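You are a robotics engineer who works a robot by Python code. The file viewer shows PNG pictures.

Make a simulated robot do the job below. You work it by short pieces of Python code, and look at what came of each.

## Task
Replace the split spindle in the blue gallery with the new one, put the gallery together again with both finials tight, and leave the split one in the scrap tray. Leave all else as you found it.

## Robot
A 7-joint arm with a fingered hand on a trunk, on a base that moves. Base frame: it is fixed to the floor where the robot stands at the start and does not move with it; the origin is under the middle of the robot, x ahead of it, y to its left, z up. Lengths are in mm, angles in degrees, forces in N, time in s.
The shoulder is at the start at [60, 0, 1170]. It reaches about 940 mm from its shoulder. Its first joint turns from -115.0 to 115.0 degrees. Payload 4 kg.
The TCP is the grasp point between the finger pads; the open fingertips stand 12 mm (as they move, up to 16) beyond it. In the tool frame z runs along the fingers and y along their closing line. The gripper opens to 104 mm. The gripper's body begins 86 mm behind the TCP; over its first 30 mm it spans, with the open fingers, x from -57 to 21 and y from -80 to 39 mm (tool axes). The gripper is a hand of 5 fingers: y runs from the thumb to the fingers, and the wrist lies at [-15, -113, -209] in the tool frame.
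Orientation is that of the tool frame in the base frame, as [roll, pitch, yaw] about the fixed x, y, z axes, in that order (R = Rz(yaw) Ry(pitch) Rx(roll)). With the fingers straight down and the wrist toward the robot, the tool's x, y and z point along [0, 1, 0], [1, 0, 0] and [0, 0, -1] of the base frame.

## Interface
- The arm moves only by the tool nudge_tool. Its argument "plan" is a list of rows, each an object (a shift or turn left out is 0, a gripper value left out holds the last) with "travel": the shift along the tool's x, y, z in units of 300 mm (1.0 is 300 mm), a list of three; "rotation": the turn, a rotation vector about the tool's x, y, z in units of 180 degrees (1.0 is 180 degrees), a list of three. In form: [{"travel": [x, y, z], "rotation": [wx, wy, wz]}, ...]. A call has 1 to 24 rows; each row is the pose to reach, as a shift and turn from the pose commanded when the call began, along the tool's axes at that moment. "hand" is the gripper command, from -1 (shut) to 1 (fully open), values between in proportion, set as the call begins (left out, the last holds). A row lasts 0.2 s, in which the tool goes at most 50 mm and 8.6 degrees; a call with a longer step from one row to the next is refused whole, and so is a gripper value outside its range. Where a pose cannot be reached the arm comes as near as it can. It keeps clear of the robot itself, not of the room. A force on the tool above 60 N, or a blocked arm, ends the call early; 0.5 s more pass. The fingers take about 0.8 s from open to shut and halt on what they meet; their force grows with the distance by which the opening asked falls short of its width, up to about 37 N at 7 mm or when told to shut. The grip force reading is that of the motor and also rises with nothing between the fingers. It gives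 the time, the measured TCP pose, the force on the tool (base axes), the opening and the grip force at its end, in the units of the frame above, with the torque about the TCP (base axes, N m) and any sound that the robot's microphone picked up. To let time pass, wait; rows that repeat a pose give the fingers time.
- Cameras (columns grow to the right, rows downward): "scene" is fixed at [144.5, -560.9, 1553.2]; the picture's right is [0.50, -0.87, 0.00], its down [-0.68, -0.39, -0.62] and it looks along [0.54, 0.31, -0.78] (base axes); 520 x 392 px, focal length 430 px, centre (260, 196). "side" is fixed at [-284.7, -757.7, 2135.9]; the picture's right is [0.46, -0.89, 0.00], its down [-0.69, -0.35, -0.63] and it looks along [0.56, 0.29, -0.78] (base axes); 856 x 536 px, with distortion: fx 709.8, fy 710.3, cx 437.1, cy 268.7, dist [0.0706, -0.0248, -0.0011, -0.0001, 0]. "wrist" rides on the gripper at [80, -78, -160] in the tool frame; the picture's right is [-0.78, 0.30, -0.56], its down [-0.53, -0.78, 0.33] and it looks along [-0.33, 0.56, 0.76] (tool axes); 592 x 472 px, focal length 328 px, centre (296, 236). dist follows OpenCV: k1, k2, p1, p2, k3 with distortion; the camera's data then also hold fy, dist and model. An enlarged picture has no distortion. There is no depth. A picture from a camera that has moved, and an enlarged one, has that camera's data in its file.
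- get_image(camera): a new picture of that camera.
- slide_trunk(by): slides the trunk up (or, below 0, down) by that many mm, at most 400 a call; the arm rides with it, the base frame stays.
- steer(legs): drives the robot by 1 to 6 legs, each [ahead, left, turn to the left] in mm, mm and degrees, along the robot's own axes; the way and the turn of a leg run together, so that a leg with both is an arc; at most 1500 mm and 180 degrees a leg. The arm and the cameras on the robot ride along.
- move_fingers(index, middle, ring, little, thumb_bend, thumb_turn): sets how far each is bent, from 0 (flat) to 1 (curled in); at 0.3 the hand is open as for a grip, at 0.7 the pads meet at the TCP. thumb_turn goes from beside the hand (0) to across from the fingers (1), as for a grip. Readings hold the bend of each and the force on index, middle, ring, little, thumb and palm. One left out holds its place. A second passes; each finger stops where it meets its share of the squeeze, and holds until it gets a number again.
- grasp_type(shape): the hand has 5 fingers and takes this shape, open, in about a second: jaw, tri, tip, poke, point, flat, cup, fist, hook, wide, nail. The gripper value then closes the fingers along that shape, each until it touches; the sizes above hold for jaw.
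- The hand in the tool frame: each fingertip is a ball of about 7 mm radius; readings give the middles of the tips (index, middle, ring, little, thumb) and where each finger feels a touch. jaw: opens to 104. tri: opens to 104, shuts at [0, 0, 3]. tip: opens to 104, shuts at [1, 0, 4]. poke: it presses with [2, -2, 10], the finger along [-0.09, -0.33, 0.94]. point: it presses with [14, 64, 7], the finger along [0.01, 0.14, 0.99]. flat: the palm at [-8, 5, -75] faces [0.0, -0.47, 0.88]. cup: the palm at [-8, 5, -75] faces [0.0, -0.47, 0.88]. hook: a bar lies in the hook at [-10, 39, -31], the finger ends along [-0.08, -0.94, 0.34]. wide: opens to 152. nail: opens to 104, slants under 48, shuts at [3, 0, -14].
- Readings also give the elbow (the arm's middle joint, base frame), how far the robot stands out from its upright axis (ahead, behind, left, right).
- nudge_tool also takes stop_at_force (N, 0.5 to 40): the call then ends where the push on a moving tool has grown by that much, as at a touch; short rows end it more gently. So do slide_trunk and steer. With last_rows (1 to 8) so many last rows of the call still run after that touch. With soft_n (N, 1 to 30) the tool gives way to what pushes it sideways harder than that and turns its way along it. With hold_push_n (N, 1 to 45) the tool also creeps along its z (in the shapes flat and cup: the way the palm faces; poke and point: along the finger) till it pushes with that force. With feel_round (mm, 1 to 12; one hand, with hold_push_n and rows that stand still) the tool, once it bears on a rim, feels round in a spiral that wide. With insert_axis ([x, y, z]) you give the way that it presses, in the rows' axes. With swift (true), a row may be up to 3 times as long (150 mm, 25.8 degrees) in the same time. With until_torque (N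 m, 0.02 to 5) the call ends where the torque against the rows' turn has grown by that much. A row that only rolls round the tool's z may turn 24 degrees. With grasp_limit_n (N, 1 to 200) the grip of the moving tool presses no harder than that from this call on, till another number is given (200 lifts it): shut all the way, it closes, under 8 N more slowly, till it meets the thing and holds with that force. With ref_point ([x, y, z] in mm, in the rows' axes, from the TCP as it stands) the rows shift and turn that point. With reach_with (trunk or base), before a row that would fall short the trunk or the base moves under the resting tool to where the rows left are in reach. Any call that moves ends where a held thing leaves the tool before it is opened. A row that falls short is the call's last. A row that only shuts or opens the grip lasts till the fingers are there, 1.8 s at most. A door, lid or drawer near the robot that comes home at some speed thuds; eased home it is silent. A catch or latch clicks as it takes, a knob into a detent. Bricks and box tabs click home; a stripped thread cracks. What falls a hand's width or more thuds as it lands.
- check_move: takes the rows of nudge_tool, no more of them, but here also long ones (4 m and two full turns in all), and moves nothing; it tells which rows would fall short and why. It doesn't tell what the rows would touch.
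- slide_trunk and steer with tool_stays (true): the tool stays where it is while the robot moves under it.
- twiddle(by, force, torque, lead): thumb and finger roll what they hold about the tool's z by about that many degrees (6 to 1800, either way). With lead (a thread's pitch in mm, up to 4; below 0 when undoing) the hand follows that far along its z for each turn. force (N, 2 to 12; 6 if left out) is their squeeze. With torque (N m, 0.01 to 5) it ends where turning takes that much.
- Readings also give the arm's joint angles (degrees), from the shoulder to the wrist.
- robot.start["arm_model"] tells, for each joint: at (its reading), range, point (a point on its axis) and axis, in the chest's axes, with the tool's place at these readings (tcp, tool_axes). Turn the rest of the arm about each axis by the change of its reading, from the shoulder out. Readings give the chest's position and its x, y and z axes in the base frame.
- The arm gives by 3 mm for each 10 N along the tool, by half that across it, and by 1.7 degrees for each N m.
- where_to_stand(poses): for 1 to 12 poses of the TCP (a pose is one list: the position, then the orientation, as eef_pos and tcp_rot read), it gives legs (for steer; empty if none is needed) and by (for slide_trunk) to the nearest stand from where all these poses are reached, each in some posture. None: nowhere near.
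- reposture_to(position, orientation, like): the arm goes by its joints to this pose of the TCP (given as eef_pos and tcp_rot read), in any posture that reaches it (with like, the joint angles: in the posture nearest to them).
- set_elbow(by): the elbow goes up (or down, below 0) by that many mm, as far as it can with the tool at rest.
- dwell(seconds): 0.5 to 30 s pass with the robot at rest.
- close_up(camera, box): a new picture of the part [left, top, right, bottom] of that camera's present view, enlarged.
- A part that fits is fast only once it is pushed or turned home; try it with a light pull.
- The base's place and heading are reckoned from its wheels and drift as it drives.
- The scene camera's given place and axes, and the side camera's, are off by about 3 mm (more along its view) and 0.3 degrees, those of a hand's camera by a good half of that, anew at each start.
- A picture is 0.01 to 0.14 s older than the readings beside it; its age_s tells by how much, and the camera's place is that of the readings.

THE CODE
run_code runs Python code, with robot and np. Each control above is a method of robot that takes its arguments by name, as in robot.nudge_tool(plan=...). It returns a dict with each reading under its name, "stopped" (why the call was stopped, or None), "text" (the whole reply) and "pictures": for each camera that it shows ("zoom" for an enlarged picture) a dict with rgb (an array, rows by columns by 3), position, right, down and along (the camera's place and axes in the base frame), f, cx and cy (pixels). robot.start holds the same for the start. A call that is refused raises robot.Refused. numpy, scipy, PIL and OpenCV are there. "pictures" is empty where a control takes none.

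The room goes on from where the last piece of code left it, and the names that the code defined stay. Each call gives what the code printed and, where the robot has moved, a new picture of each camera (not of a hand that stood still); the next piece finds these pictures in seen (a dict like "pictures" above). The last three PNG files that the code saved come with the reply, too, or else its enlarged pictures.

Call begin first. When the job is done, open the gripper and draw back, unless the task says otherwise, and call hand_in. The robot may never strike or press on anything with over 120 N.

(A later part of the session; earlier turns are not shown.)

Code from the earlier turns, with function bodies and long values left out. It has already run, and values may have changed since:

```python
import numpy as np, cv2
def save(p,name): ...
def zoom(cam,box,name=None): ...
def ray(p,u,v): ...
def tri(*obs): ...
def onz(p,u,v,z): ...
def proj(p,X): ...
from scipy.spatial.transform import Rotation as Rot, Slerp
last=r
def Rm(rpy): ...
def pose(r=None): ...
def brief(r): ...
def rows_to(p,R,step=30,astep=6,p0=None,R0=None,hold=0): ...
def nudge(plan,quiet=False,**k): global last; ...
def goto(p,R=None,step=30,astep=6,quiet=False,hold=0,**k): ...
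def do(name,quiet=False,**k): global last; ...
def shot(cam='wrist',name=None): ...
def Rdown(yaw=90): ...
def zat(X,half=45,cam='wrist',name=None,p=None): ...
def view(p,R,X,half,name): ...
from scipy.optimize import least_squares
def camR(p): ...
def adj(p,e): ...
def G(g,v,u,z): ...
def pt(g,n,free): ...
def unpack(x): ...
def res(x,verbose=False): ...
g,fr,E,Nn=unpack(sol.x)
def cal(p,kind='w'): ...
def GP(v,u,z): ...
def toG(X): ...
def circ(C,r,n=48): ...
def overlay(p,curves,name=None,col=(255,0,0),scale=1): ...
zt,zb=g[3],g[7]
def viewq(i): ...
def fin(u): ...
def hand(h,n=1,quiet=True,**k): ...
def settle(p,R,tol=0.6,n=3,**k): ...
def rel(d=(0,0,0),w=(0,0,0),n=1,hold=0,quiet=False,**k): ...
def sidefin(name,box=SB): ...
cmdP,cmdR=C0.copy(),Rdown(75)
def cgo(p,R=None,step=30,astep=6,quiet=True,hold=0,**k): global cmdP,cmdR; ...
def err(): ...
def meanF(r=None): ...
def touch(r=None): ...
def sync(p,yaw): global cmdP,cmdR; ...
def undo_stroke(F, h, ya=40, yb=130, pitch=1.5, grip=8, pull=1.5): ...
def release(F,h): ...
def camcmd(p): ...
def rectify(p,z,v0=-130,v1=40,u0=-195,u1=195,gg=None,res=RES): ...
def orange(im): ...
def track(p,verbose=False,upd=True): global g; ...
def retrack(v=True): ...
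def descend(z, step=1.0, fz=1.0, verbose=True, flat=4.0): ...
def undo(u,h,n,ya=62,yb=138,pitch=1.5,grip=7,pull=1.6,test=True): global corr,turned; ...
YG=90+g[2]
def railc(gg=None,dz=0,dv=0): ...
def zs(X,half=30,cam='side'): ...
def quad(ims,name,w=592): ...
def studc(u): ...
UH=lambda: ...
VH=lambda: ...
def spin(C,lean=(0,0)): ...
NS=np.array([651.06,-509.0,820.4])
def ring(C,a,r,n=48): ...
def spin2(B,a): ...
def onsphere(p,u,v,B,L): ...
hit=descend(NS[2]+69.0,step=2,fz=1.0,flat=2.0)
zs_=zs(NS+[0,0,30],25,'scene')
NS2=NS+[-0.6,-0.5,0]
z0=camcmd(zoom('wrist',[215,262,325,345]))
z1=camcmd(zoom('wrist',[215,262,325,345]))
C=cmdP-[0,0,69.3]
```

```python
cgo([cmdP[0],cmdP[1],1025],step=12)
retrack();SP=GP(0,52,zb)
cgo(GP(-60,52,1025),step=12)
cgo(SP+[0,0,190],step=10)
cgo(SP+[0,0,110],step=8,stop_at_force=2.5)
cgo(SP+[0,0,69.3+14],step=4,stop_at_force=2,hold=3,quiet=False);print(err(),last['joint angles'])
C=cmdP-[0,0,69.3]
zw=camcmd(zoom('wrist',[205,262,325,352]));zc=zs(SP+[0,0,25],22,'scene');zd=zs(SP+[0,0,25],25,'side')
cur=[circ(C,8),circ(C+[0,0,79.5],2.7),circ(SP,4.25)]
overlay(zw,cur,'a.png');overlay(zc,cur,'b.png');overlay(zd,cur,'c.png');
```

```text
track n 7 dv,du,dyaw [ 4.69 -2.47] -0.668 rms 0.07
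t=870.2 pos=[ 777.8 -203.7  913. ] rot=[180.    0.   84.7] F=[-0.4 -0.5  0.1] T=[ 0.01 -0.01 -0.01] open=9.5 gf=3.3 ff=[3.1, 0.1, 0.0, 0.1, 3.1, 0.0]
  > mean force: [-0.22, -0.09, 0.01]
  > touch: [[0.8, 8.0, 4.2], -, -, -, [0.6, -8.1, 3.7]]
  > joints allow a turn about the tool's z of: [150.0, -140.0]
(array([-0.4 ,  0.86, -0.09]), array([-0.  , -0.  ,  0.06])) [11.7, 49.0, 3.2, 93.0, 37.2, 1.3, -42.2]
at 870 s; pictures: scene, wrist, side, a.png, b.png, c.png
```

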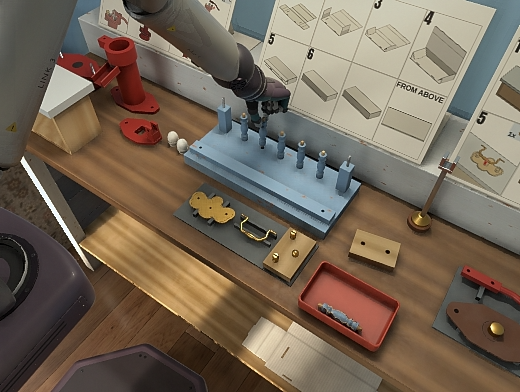

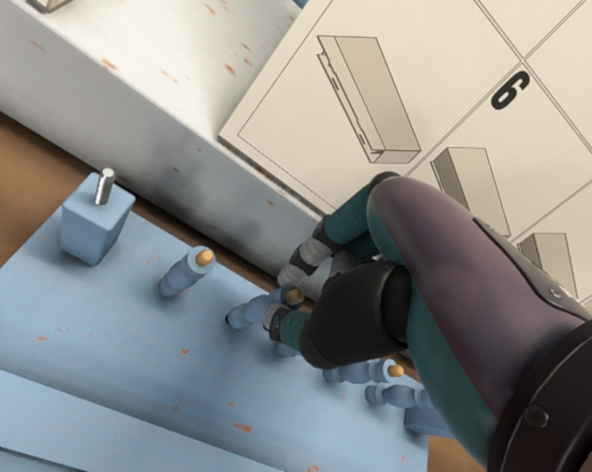

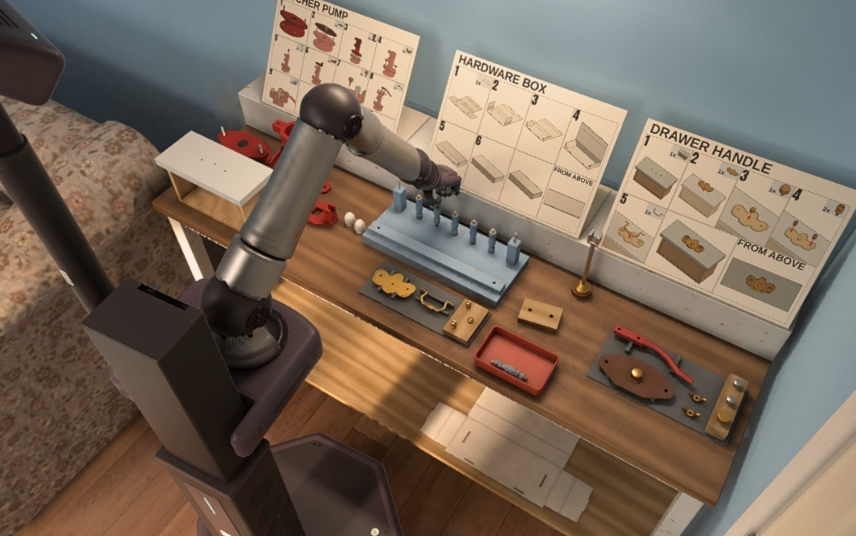

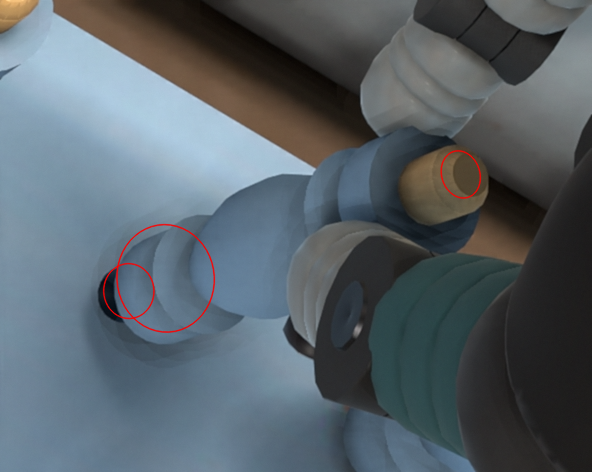

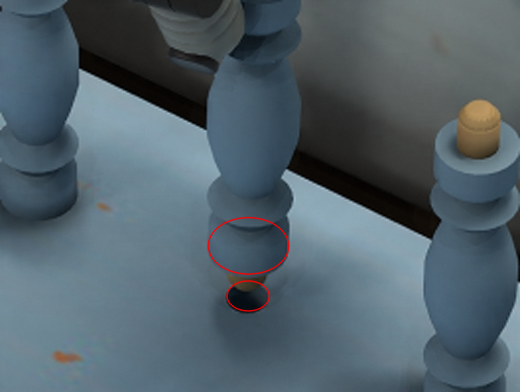

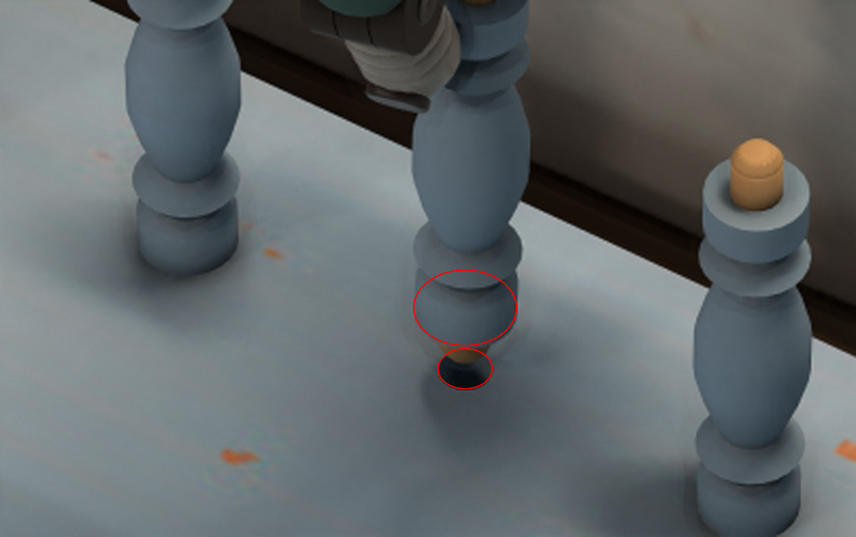

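```python
cgo(cmdP+[0.9,0.6,-2],step=2,hold=1)
hit=descend(zb+68.0,step=1.5,fz=1.2,flat=2.0)
print(hit,cmdP-SP,touch())
cur=spin(SP)
quad([overlay(camcmd(zoom('wrist',[205,262,325,352])),cur),overlay(zs(SP+[0,0,35],26,'scene'),cur),overlay(zs(SP+[0,0,35],30,'side'),cur)],'a.png')
```

```text
909.59 [ 0.29  0.26 -0.42] [0.01, -0.05, 0.01]
908.09 [-0.04  0.11  0.18] [0.03, 0.02, 0.03]
906.59 [ 0.   -0.05  0.02] [-0.02, 0.01, 0.0]
905.09 [-0.03 -0.03 -0.01] [0.02, -0.01, 0.01]
903.59 [-0.12  0.43 -0.01] [-0.01, -0.02, 0.01]
902.09 [-0.1  -0.01 -0.21] [0.0, -0.01, -0.02]
900.59 [-0.01 -0.08  0.02] [-0.02, -0.01, 0.02]
899.09 [ 0.09  0.4  -0.16] [0.0, 0.0, 0.01]
897.79 [ 0.08 -0.04 -0.06] [0.03, 0.04, -0.03]
False [ 0.9  0.6 68. ] touch: [[-0.5, 7.4, 4.6], -, -, -, [-0.2, -7.6, 3.3]]
at 881 s; pictures: scene, wrist, side, a.png
```

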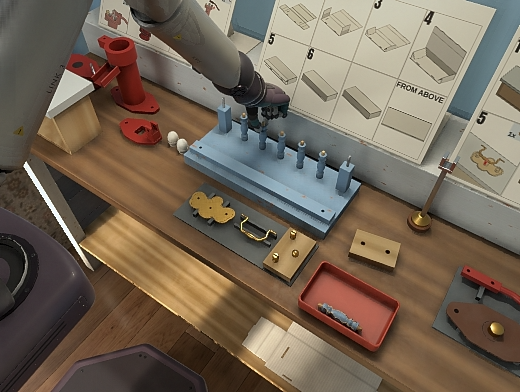

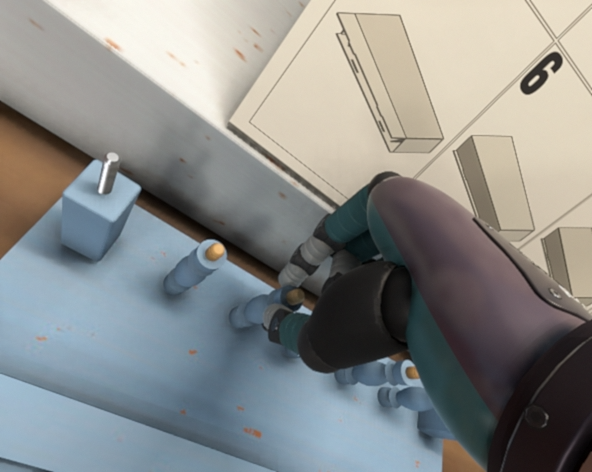

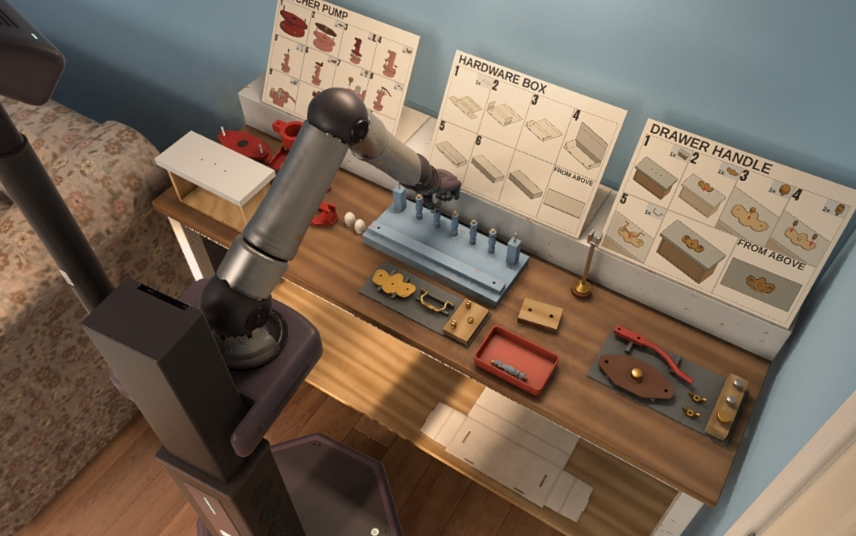

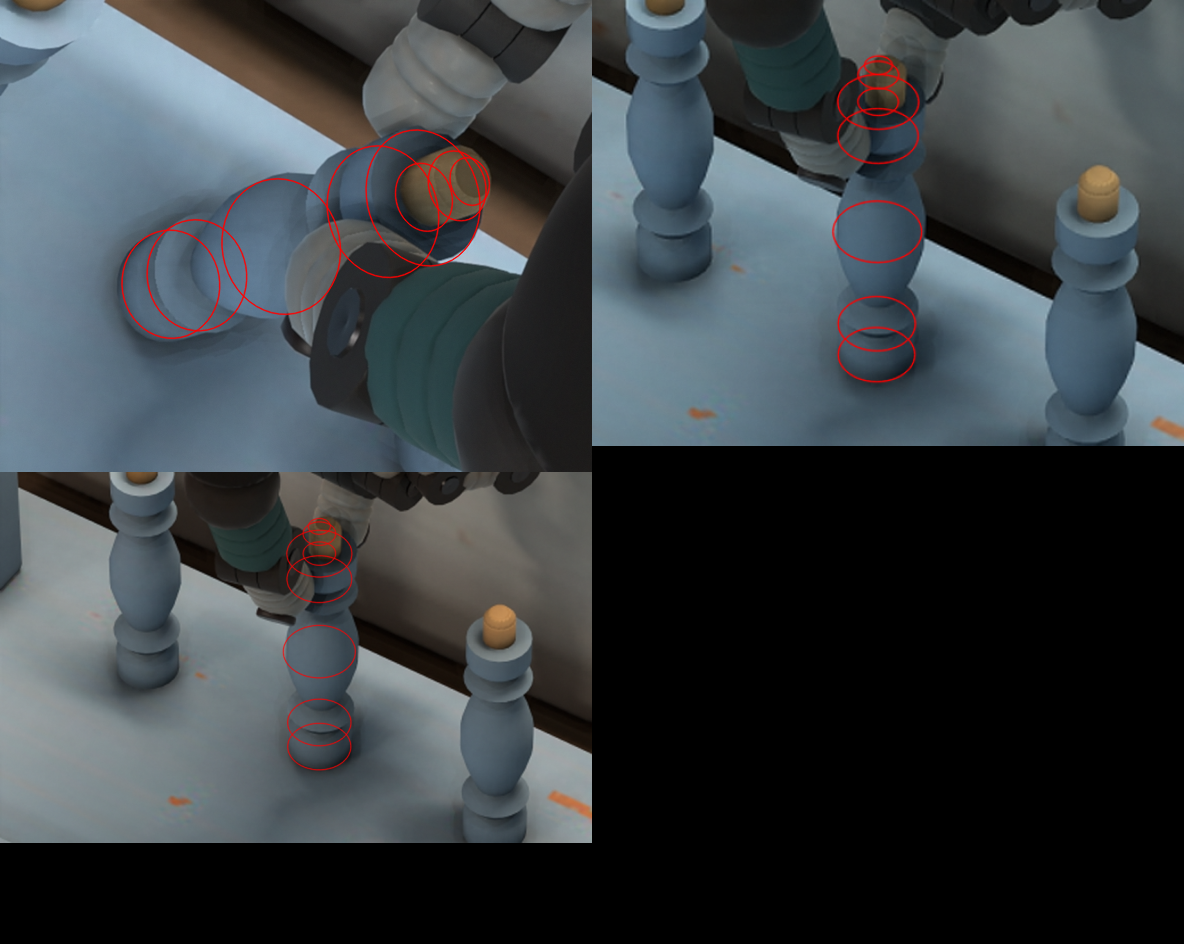

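```python
hit=descend(zb+65.0,step=0.7,fz=1.0,flat=2.0);print(hit,cmdP-SP)
cgo(cmdP+[0,0,0.5],hold=1)
hand(-0.4,5,False)
cgo(cmdP+[0,0,35],step=5,stop_at_force=2.5)
cgo(cmdP+[0,0,70],step=15)
cgo(GP(-100,130,1000),step=20)
retrack()
cur=sum([[circ(GP(0,u,zb),8),circ(GP(0,u,zb+70),8),circ(GP(0,u,zb+79.5),2.7)] for u in (104,52,0,-52,-104)],[])
overlay(zs(GP(0,0,zb+40),62),cur,'a.png');overlay(zs(GP(0,26,zb+40),50,'scene'),cur,'b.png',scale=2)
zat(GP(-92,0,zb+16),95,'side','c.png');
```

```text
897.09 [-0.07 -0.07  1.51] [-0.02, -0.01, -0.03]
True [ 0.9  0.6 67.3]
t=884.8 pos=[ 779.8 -203.7  896.3] rot=[180.    0.   84.7] F=[ 0.3  0.3 -0.1] T=[-0.02 -0.02  0.02] open=31.1 gf=0.2 ff=[0.1, 0.0, 0.0, 0.0, 0.1, 0.1]
  > mean force: [0.02, 0.0, 0.34]
  > joints allow a turn about the tool's z of: [150.0, -140.0]
track n 7 dv,du,dyaw [ 4.69 -2.47] -0.67 rms 0.07
at 890 s; pictures: scene, wrist, side, a.png, b.png, c.png
```

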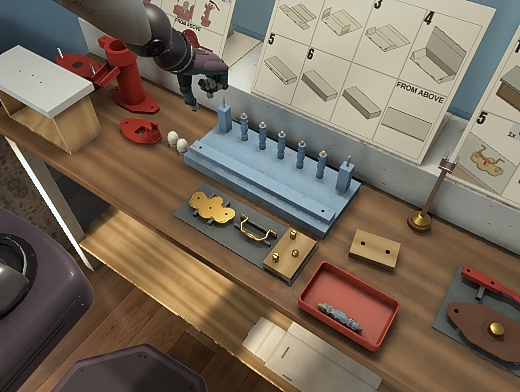

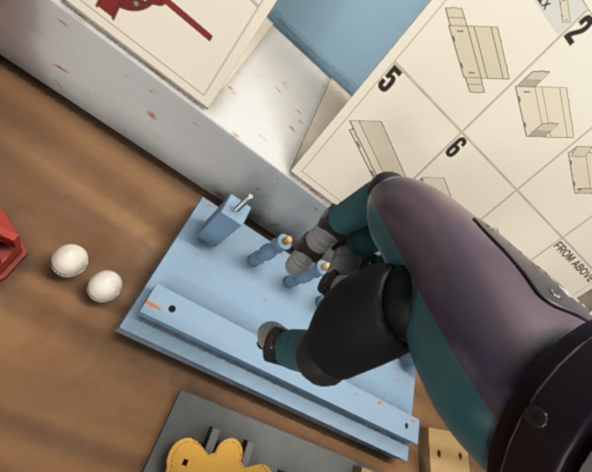

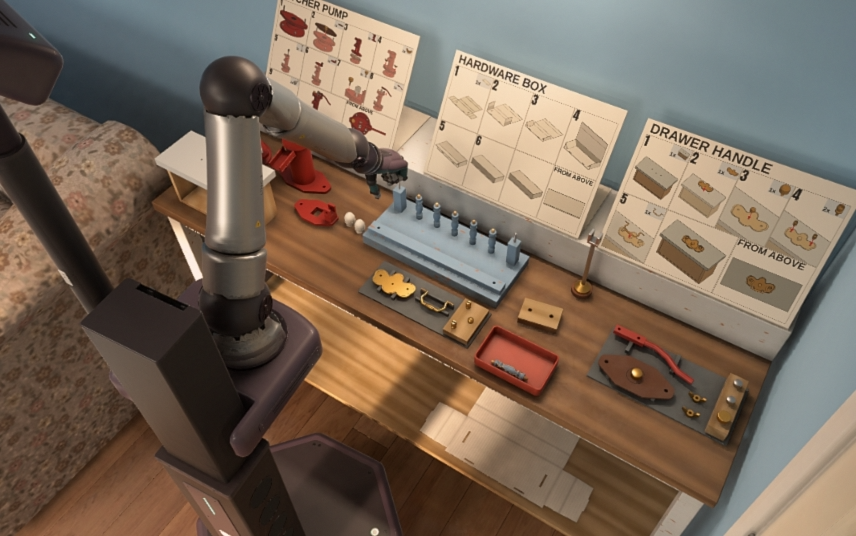

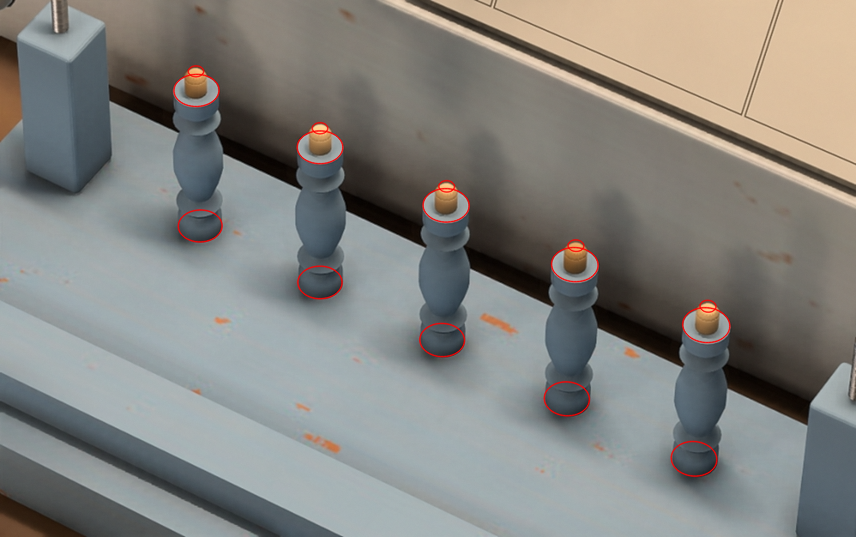

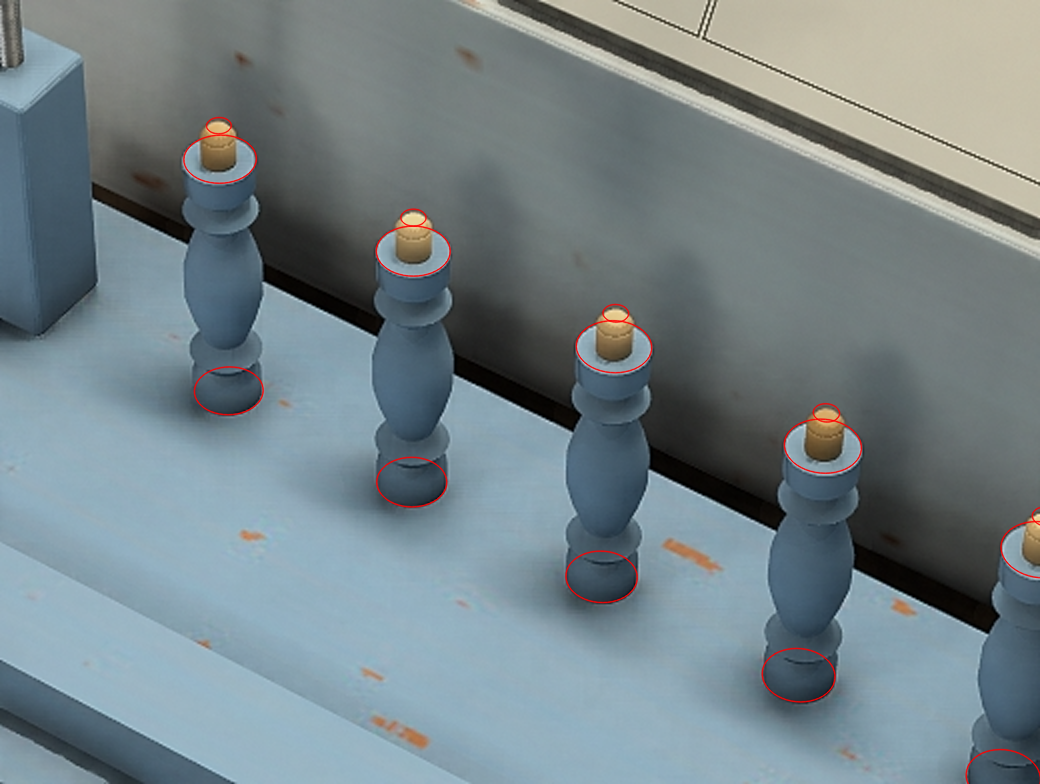

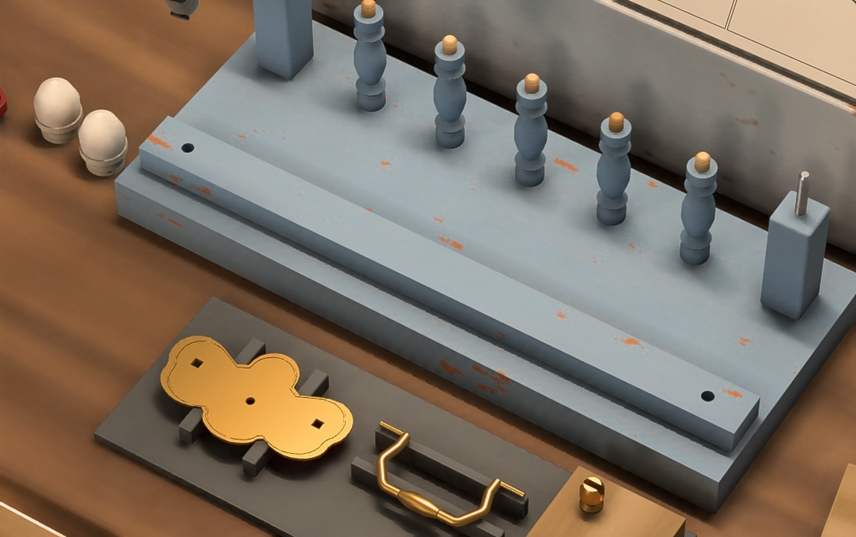

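```python
HL,HW,TH,HU,HR=185.3,14.04,15.9,162.3,3.65
def rail_samples(kind):
    S=[]  # point, tangent in rail frame (v,u,z), origin at the middle of the top
    def line(a,b,n):
        a=np.array(a,float);b=np.array(b,float);t=(b-a)/np.linalg.norm(b-a)
        for s in np.linspace(0,1,n): S.append((a+(b-a)*s,t))
    def hole(u):
        for t in np.linspace(0,2*np.pi,20,endpoint=False): S.append((np.array([HR*np.cos(t),u+HR*np.sin(t),0]),np.array([-np.sin(t),np.cos(t),0])))
    if kind in 'LR':
        s=1 if kind=='L' else -1
        line((-HW,s*125,0),(-HW,s*(HL-2),0),14);line((HW,s*125,0),(HW,s*(HL-2),0),14);line((-HW+2,s*HL,0),(HW-2,s*HL,0),10)
        line((-HW,s*HL,-2),(-HW,s*HL,-TH+2),6);line((-HW,s*125,-TH),(-HW,s*(HL-2),-TH),8);hole(s*HU)
        if s<0: line((HW,s*HL,-2),(HW,s*HL,-TH+2),6)
    else:
        line((-HW,20,0),(-HW,150,0),24);line((HW,28,0),(HW,150,0),24);line((-HW,25,-TH),(-HW,150,-TH),12)
    return S
def railT(x):
    c,s=np.cos(np.radians(g[2])),np.sin(np.radians(g[2]));Rg=np.array([[c,-s,0],[s,c,0],[0,0,1]])
    return GP(*x[:3]),Rg@Rot.from_rotvec(x[3:6],degrees=True).as_matrix()
def fit_rail(views,x0,prior=(3,3,3,1.5,2,1.5),rng=(3.0,1.5,0.7,0.4),show='a.png'):
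    x=np.concatenate([x0,np.zeros(6)])
    ims=[cv2.GaussianBlur(np.log(np.asarray(p['rgb']).astype(np.float32)+15),(0,0),1.0) for p,k in views]
    def cam(i,x): return adj(views[i][0],x[6:]) if views[i][1]=='W' else views[i][0]
    for R_ in rng:
        M=[];P0,R0=railT(x)
        for i,(p,k) in enumerate(views):
            q=cam(i,x);H,W_=ims[i].shape[:2]
            for a,t in rail_samples(k):
                X=P0+R0@a;uv=proj(q,X);d=proj(q,X+R0@t*0.5)-uv;n=np.array([-d[1],d[0]])/np.linalg.norm(d)
                ppm=q['f']/((X-q['position'])@q['along']);ss=np.arange(-R_*ppm-1,R_*ppm+1.01,0.5)
                pts=uv[None]+ss[:,None]*n-0.5
                if pts.min()<1 or pts[:,0].max()>W_-2 or pts[:,1].max()>H-2: continue
                pr=cv2.remap(ims[i],pts[:,0].astype(np.float32)[None],pts[:,1].astype(np.float32)[None],cv2.INTER_LINEAR)[0]
                gr=np.linalg.norm(pr[2:]-pr[:-2],axis=1);j=int(np.argmax(gr))
                if gr[j]<0.025 or j==0 or j==len(gr)-1: continue
                den=gr[j-1]-2*gr[j]+gr[j+1];s=ss[j+1]+(0.25*(gr[j-1]-gr[j+1])/den if den<0 else 0)
                M.append((i,a,uv+s*n,n,ppm))
        def f(x):
            P1,R1=railT(x);cs=[cam(i,x) for i in range(len(views))]
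            r=[(proj(cs[i],P1+R1@a)-uv)@n/ppm/0.25 for i,a,uv,n,ppm in M]
            return np.concatenate([r,(x[:6]-x0)/np.array(prior),3*x[6:]/np.array([.6,.6,.6,.12,.12,.12])])
        s_=least_squares(f,x,loss='soft_l1',f_scale=1.0);x=s_.x
    P1,R1=railT(x);r=s_.fun[:len(M)]*0.25
    sd=np.sqrt(np.diag(np.linalg.inv(s_.jac.T@s_.jac)))
    L=toG(P1+R1@[0,HU,-TH]);Rr=toG(P1+R1@[0,-HU,-TH])
    print('rail',x[:6],'sd',sd[:6],'wrist',x[6:],'n',len(M),'med',round(float(np.median(np.abs(r))),3));print('  under-holes L',L,'R',Rr)
    if show:
        out=[]
        for i,(p,k) in enumerate(views):
            cs=[[P1+R1@a for a in [(-HW,-HL,0),(-HW,HL,0),(HW,HL,0),(HW,-HL,0),(-HW,-HL,0)]] if k!='W' else [P1+R1@a for a in [(-HW,-20,0),(-HW,150,0),(HW,150,0),(HW,-20,0)]]]
            cs+=[ring(P1+R1@[0,s*HU,0],R1[:,2],HR) for s in (1,-1)]+[circ(GP(0,s*HU,zt+13.3),2.1) for s in (1,-1)]
            out.append(overlay(cam(i,x),cs))
        quad(out,show,w=520)
    return x[:6],L,Rr
def rail_views(x0,wrist=True,cams=('side','scene')):
    P,R=railT(x0);vs=[]
    for c in cams:
        for k,s in (('L',1),('R',-1)): vs.append((zs(P+R@[0,s*155,-12],30 if c=='side' else 27,c),k))
    if wrist: vs.append((camcmd(zoom('wrist',[0,90,300,340])),'W'))
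    return vs
x0=np.array([-92.5,-0.5,zb+16,0,0,0])
xr,L,Rr=fit_rail(rail_views(x0,False),x0,prior=(3,3,0.05,0.01,0.01,1.5))
```

```text
rail [-93.85  -1.6  845.85   0.02  -0.     0.62] sd [0.07 0.05 0.09 0.02 0.01 0.02] wrist [0. 0. 0. 0. 0. 0.] n 296 med 0.09
  under-holes L [-95.6  160.69 830.  ] R [ -92.1  -163.89  829.9 ]
at 890 s; pictures: a.png
```

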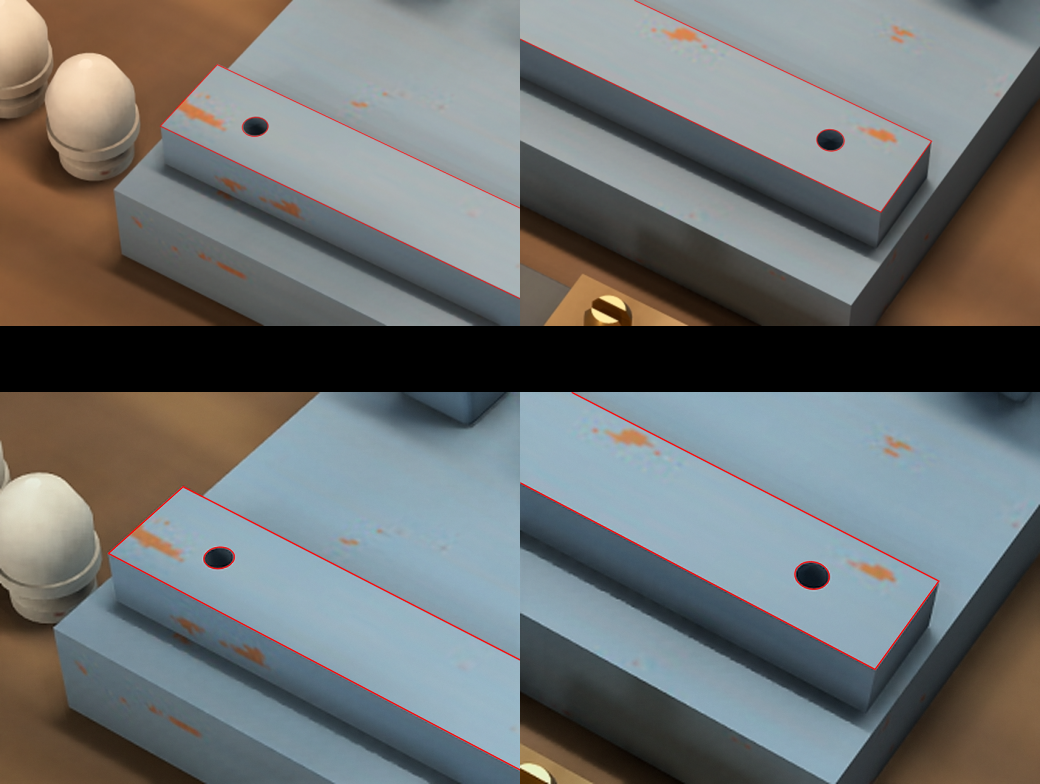

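```python
Pr,_=railT(xr);Rr_=Rdown(YG+xr[5])
cgo([Pr[0],Pr[1],1000],Rr_,step=20)
do('grasp_type',True,shape='tri');hand(-0.2,4)
cgo([Pr[0],Pr[1],zb+50],step=15,stop_at_force=3)
cgo([Pr[0],Pr[1],zb+13.6],step=4,stop_at_force=2.5,hold=2,quiet=False)
hand(-1,6,False,grasp_limit_n=15);print(last['fingertips'])
cgo(cmdP+[0,0,10],step=2,hold=3,quiet=False)
cgo(cmdP+[0,0,15],step=4,hold=2)
x0=xr.copy();x0[2]+=25
xr2,L,Rr=fit_rail(rail_views(x0),x0)
```

```text
t=903.1 pos=[ 680.7 -249.5  842.6] rot=[-179.9    0.2   85.2] F=[-0.3 -0.3  0.5] T=[ 0.02  0.02 -0.01] open=42.3 gf=0.1 ff=[0.0, 0.0, 0.1, 0.0, 0.0, 0.0]
  > mean force: [-0.38, 0.32, -0.04]
  > joints allow a turn about the tool's z of: [350.0, -190.0]
t=905.3 pos=[ 680.8 -249.5  842.6] rot=[180.    0.2  85.2] F=[ 0.1  0.3 -0.2] T=[ 0.01 -0.01 -0.03] open=21.8 gf=15.5 ff=[8.0, 6.1, 0.1, 0.0, 13.8, 0.0]
  > mean force: [-0.01, 0.06, -0.06]
  > touch: [[8.6, 12.5, 3.5], [-9.7, 12.4, 2.9], -, -, [-0.8, -14.6, 2.3]]
  > joints allow a turn about the tool's z of: [350.0, -190.0]
[[8.7, 17.0, 4.0], [-9.8, 17.8, 2.9], [-25.5, -6.2, -64.3], [-37.3, -5.3, -70.6], [1.0, -18.9, 3.1]]
t=907.0 pos=[ 679.3 -249.9  851.6] rot=[-179.9    0.2   85.2] F=[-0.2 -0.4 -1.5] T=[-0.01 -0.02 -0.01] open=21.7 gf=14.7 ff=[7.6, 6.1, 0.0, 0.1, 13.8, 0.1]
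  > mean force: [0.4, 0.19, -0.91]
  > touch: [[8.3, 12.4, 4.0], [-9.1, 12.8, 3.3], -, -, [-0.4, -14.3, 2.3]]
  > joints allow a turn about the tool's z of: [350.0, -190.0]
rail [-95.46  -3.12 872.39  -1.29   0.44   0.91] sd [0.25 0.15 0.34 0.05 0.15 0.04] wrist [-0.07  0.09  0.04 -0.   -0.01 -0.05] n 324 med 0.067
  under-holes L [-98.18 158.76 852.85] R [ -92.98 -165.71  860.13]
at 908 s; pictures: scene, wrist, side, a.png
```

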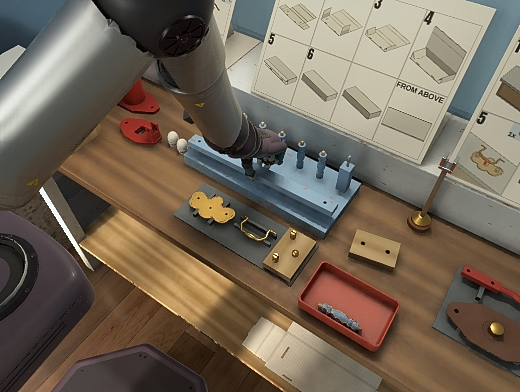

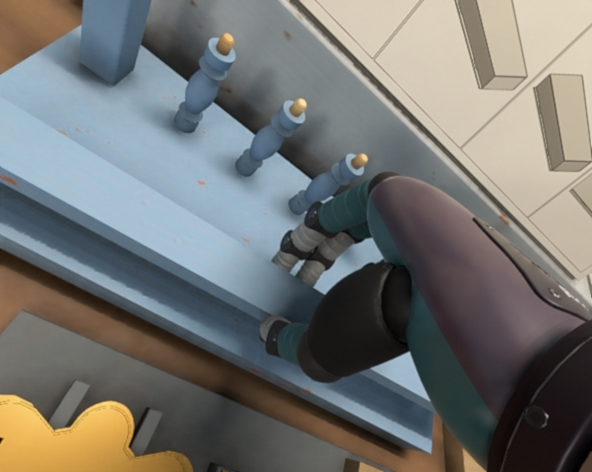

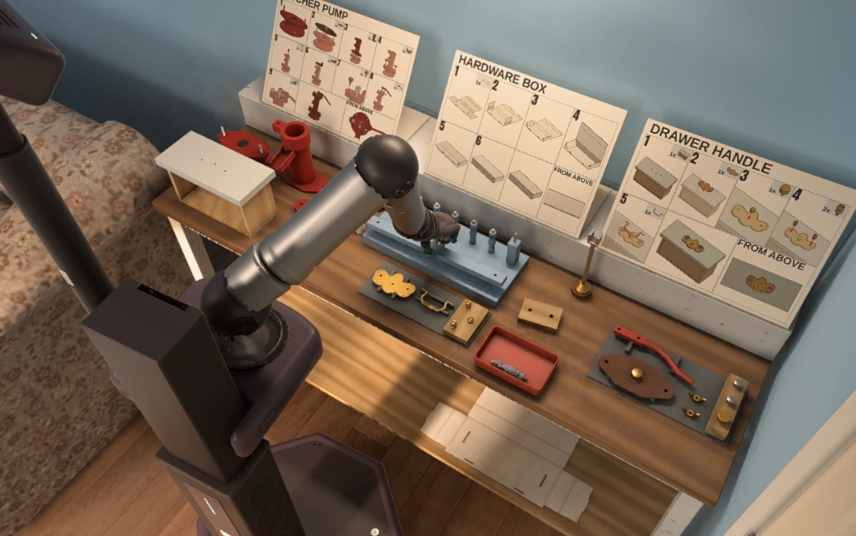

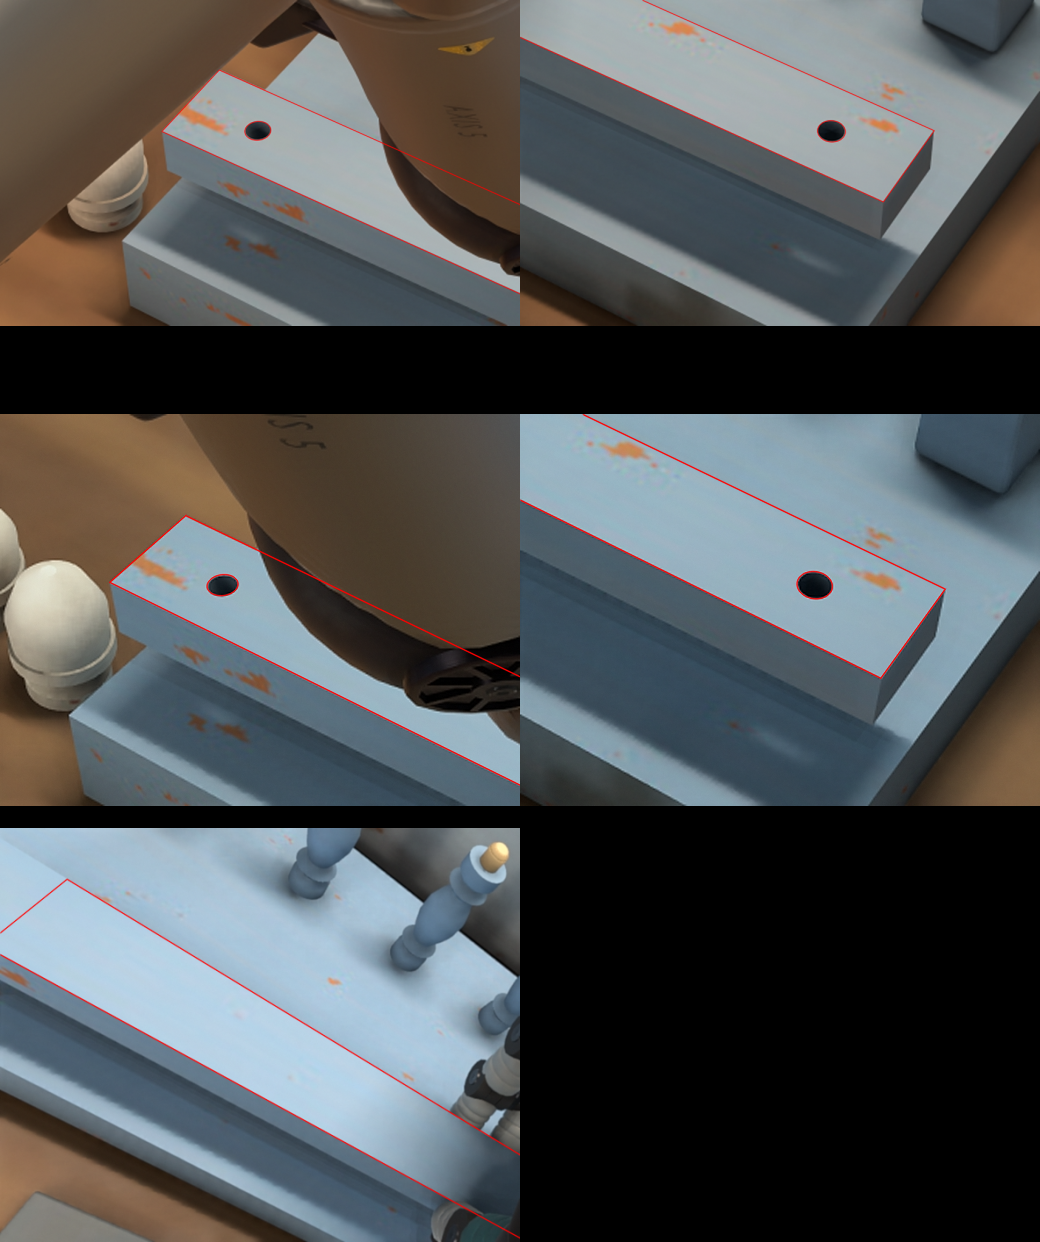

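```python
def move_rail(xa,xb,step=6,hold=3,**k):
    Pa,Ra=railT(np.array(xa,float));Pb,Rb=railT(np.array(xb,float));dR=Rb@Ra.T
    return cgo(Pb+dR@(cmdP-Pa),dR@cmdR,step=step,astep=1.0,hold=hold,**k)
ZOFF=2.3
def meas(xg,show='a.png',sz=0.03,**k):
    xg=np.array(xg,float);xg[2]=cmdP[2]+ZOFF
    return fit_rail(rail_views(xg),xg,prior=(3,3,sz,1.5,2,1.5),show=show,**k)
xa,L,Rr=meas(xr2,None)
xb=np.array([xa[0],0,zt+45,0,0,0]);move_rail(xa,xb,step=8,hold=0)
xc=np.array([0,0,zt+45,0,0,0]);move_rail(xb,xc,step=8,hold=0)
xd=np.array([0,0,zt+13.3+TH+8,0,0,0]);move_rail(xc,xd,step=2,stop_at_force=2,quiet=False)
xa,L,Rr=meas(xd);print(err(),last['joint angles'])
```

```text
rail [-94.23  -2.44 870.7   -1.05   0.35   1.11] sd [0.03 0.03 0.03 0.02 0.15 0.02] wrist [-0.03 -0.08  0.91  0.02  0.   -0.11] n 326 med 0.072
  under-holes L [-97.47 159.51 851.84] R [ -91.17 -164.97  857.75]
t=915.7 pos=[ 773.7 -255.3  950.6] rot=[179.6  -0.8  84.2] F=[ 0.3  0.2 -0.5] T=[0.   0.02 0.  ] open=21.6 gf=15.5 ff=[8.1, 6.1, 0.0, 0.0, 14.2, 0.0]
  > mean force: [-0.07, -0.01, -1.23]
  > touch: [[7.5, 13.0, 4.3], [-8.7, 12.0, 3.5], -, -, [0.5, -15.1, 2.9]]
  > joints allow a turn about the tool's z of: [150.0, -130.0]
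rail [ -0.23   0.91 952.82   1.36  -0.36  -0.4 ] sd [0.04 0.04 0.03 0.02 0.14 0.02] wrist [-0.04 -0.07  0.95  0.02  0.   -0.24] n 336 med 0.078
  under-holes L [  1.01 163.53 940.77] R [  -1.26 -160.97  933.08]
(array([-0.12,  0.2 ,  0.09]), array([-0.25, -0.02,  0.04])) [19.6, 45.2, 5.3, 92.3, 33.9, 6.9, -43.5]
at 916 s; pictures: scene, wrist, side, a.png
```

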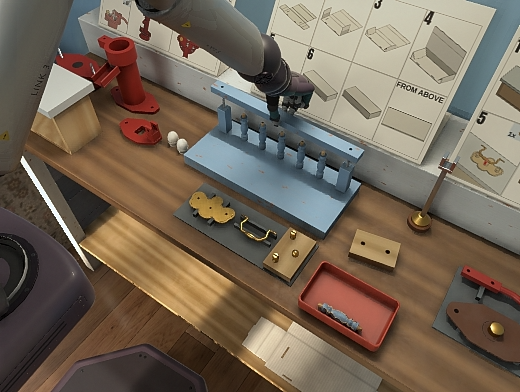

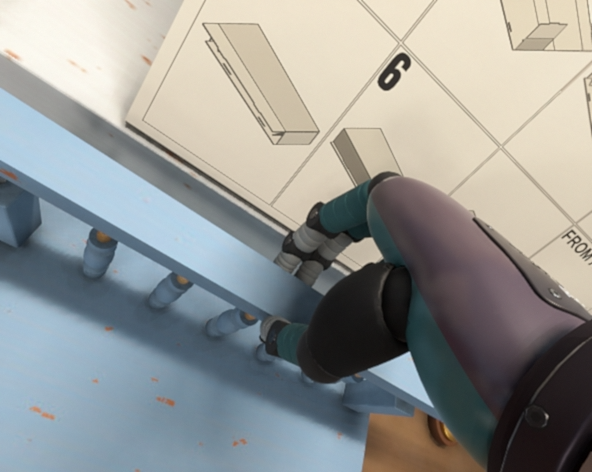

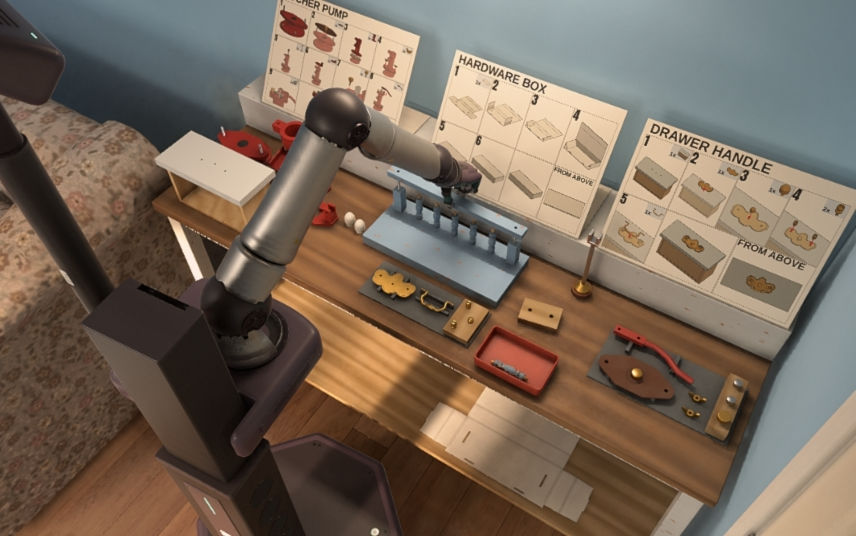

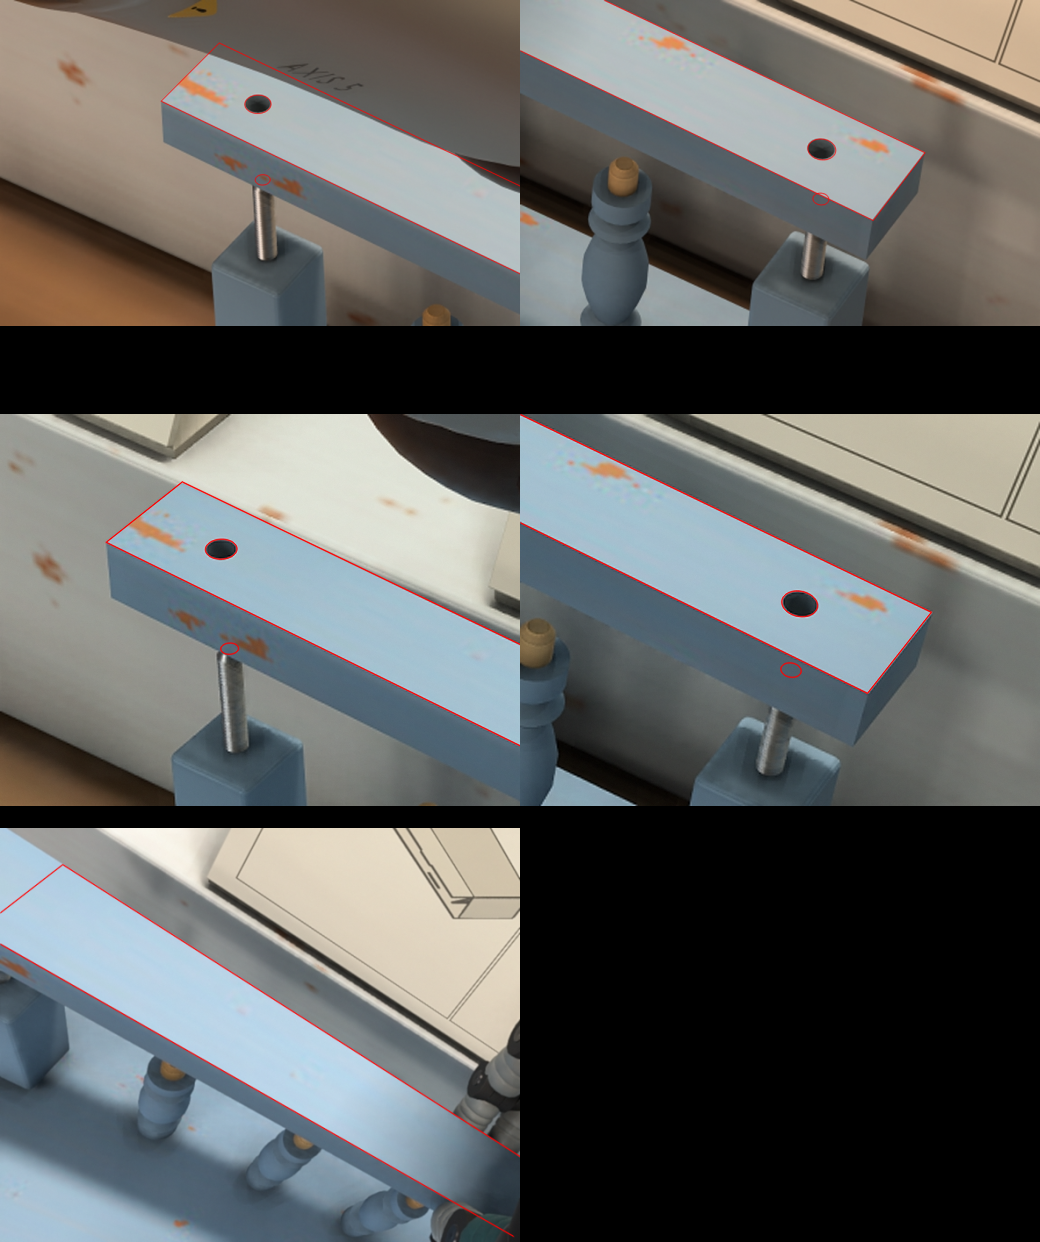

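```python
do('dwell',True,seconds=1.5)
xa,L,Rr=meas(xa,None)
for i in range(3):
    xt=np.array([0,0,zt+13.3+TH+5,0,0,0])
    xm=xa+(xt-xa)*np.array([0.8,0.8,1,0.8,0.5,0.8])
    move_rail(xa,xm,step=1,hold=6)
    xa,L,Rr=meas(xm,'a.png' if i==2 else None);print(meanF())
```

```text
rail [  0.06   1.   952.82   0.79   0.18   0.4 ] sd [0.04 0.04 0.03 0.02 0.13 0.02] wrist [-0.03 -0.09  0.96  0.03  0.   -0.22] n 354 med 0.084
  under-holes L [ -1.11 163.5  939.16] R [   1.13 -161.06  934.69]
rail [ -0.29   0.22 949.8    0.01  -0.06  -0.91] sd [0.04 0.03 0.03 0.02 0.13 0.02] wrist [-0.05 -0.05  1.17  0.01  0.   -0.08] n 354 med 0.085
  under-holes L [  2.31 162.5  933.91] R [  -2.86 -162.06  933.88]
[-0.05  0.06 -0.95]
rail [  0.16   0.05 949.8    0.12  -0.23  -0.02] sd [0.04 0.04 0.03 0.02 0.13 0.02] wrist [ 0.01 -0.18  0.88  0.04  0.01 -0.17] n 356 med 0.101
  under-holes L [  0.28 162.38 934.24] R [   0.17 -162.22  933.57]
[ 0.06  0.22 -1.06]
rail [  0.22   0.08 949.8    0.17  -0.24  -0.01] sd [0.04 0.04 0.03 0.02 0.13 0.02] wrist [ 0.03 -0.32  0.8   0.06  0.01 -0.09] n 357 med 0.088
  under-holes L [  0.31 162.42 934.39] R [   0.27 -162.17  933.41]
[ 0.07  0.01 -0.87]
at 922 s; pictures: scene, wrist, side, a.png
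```

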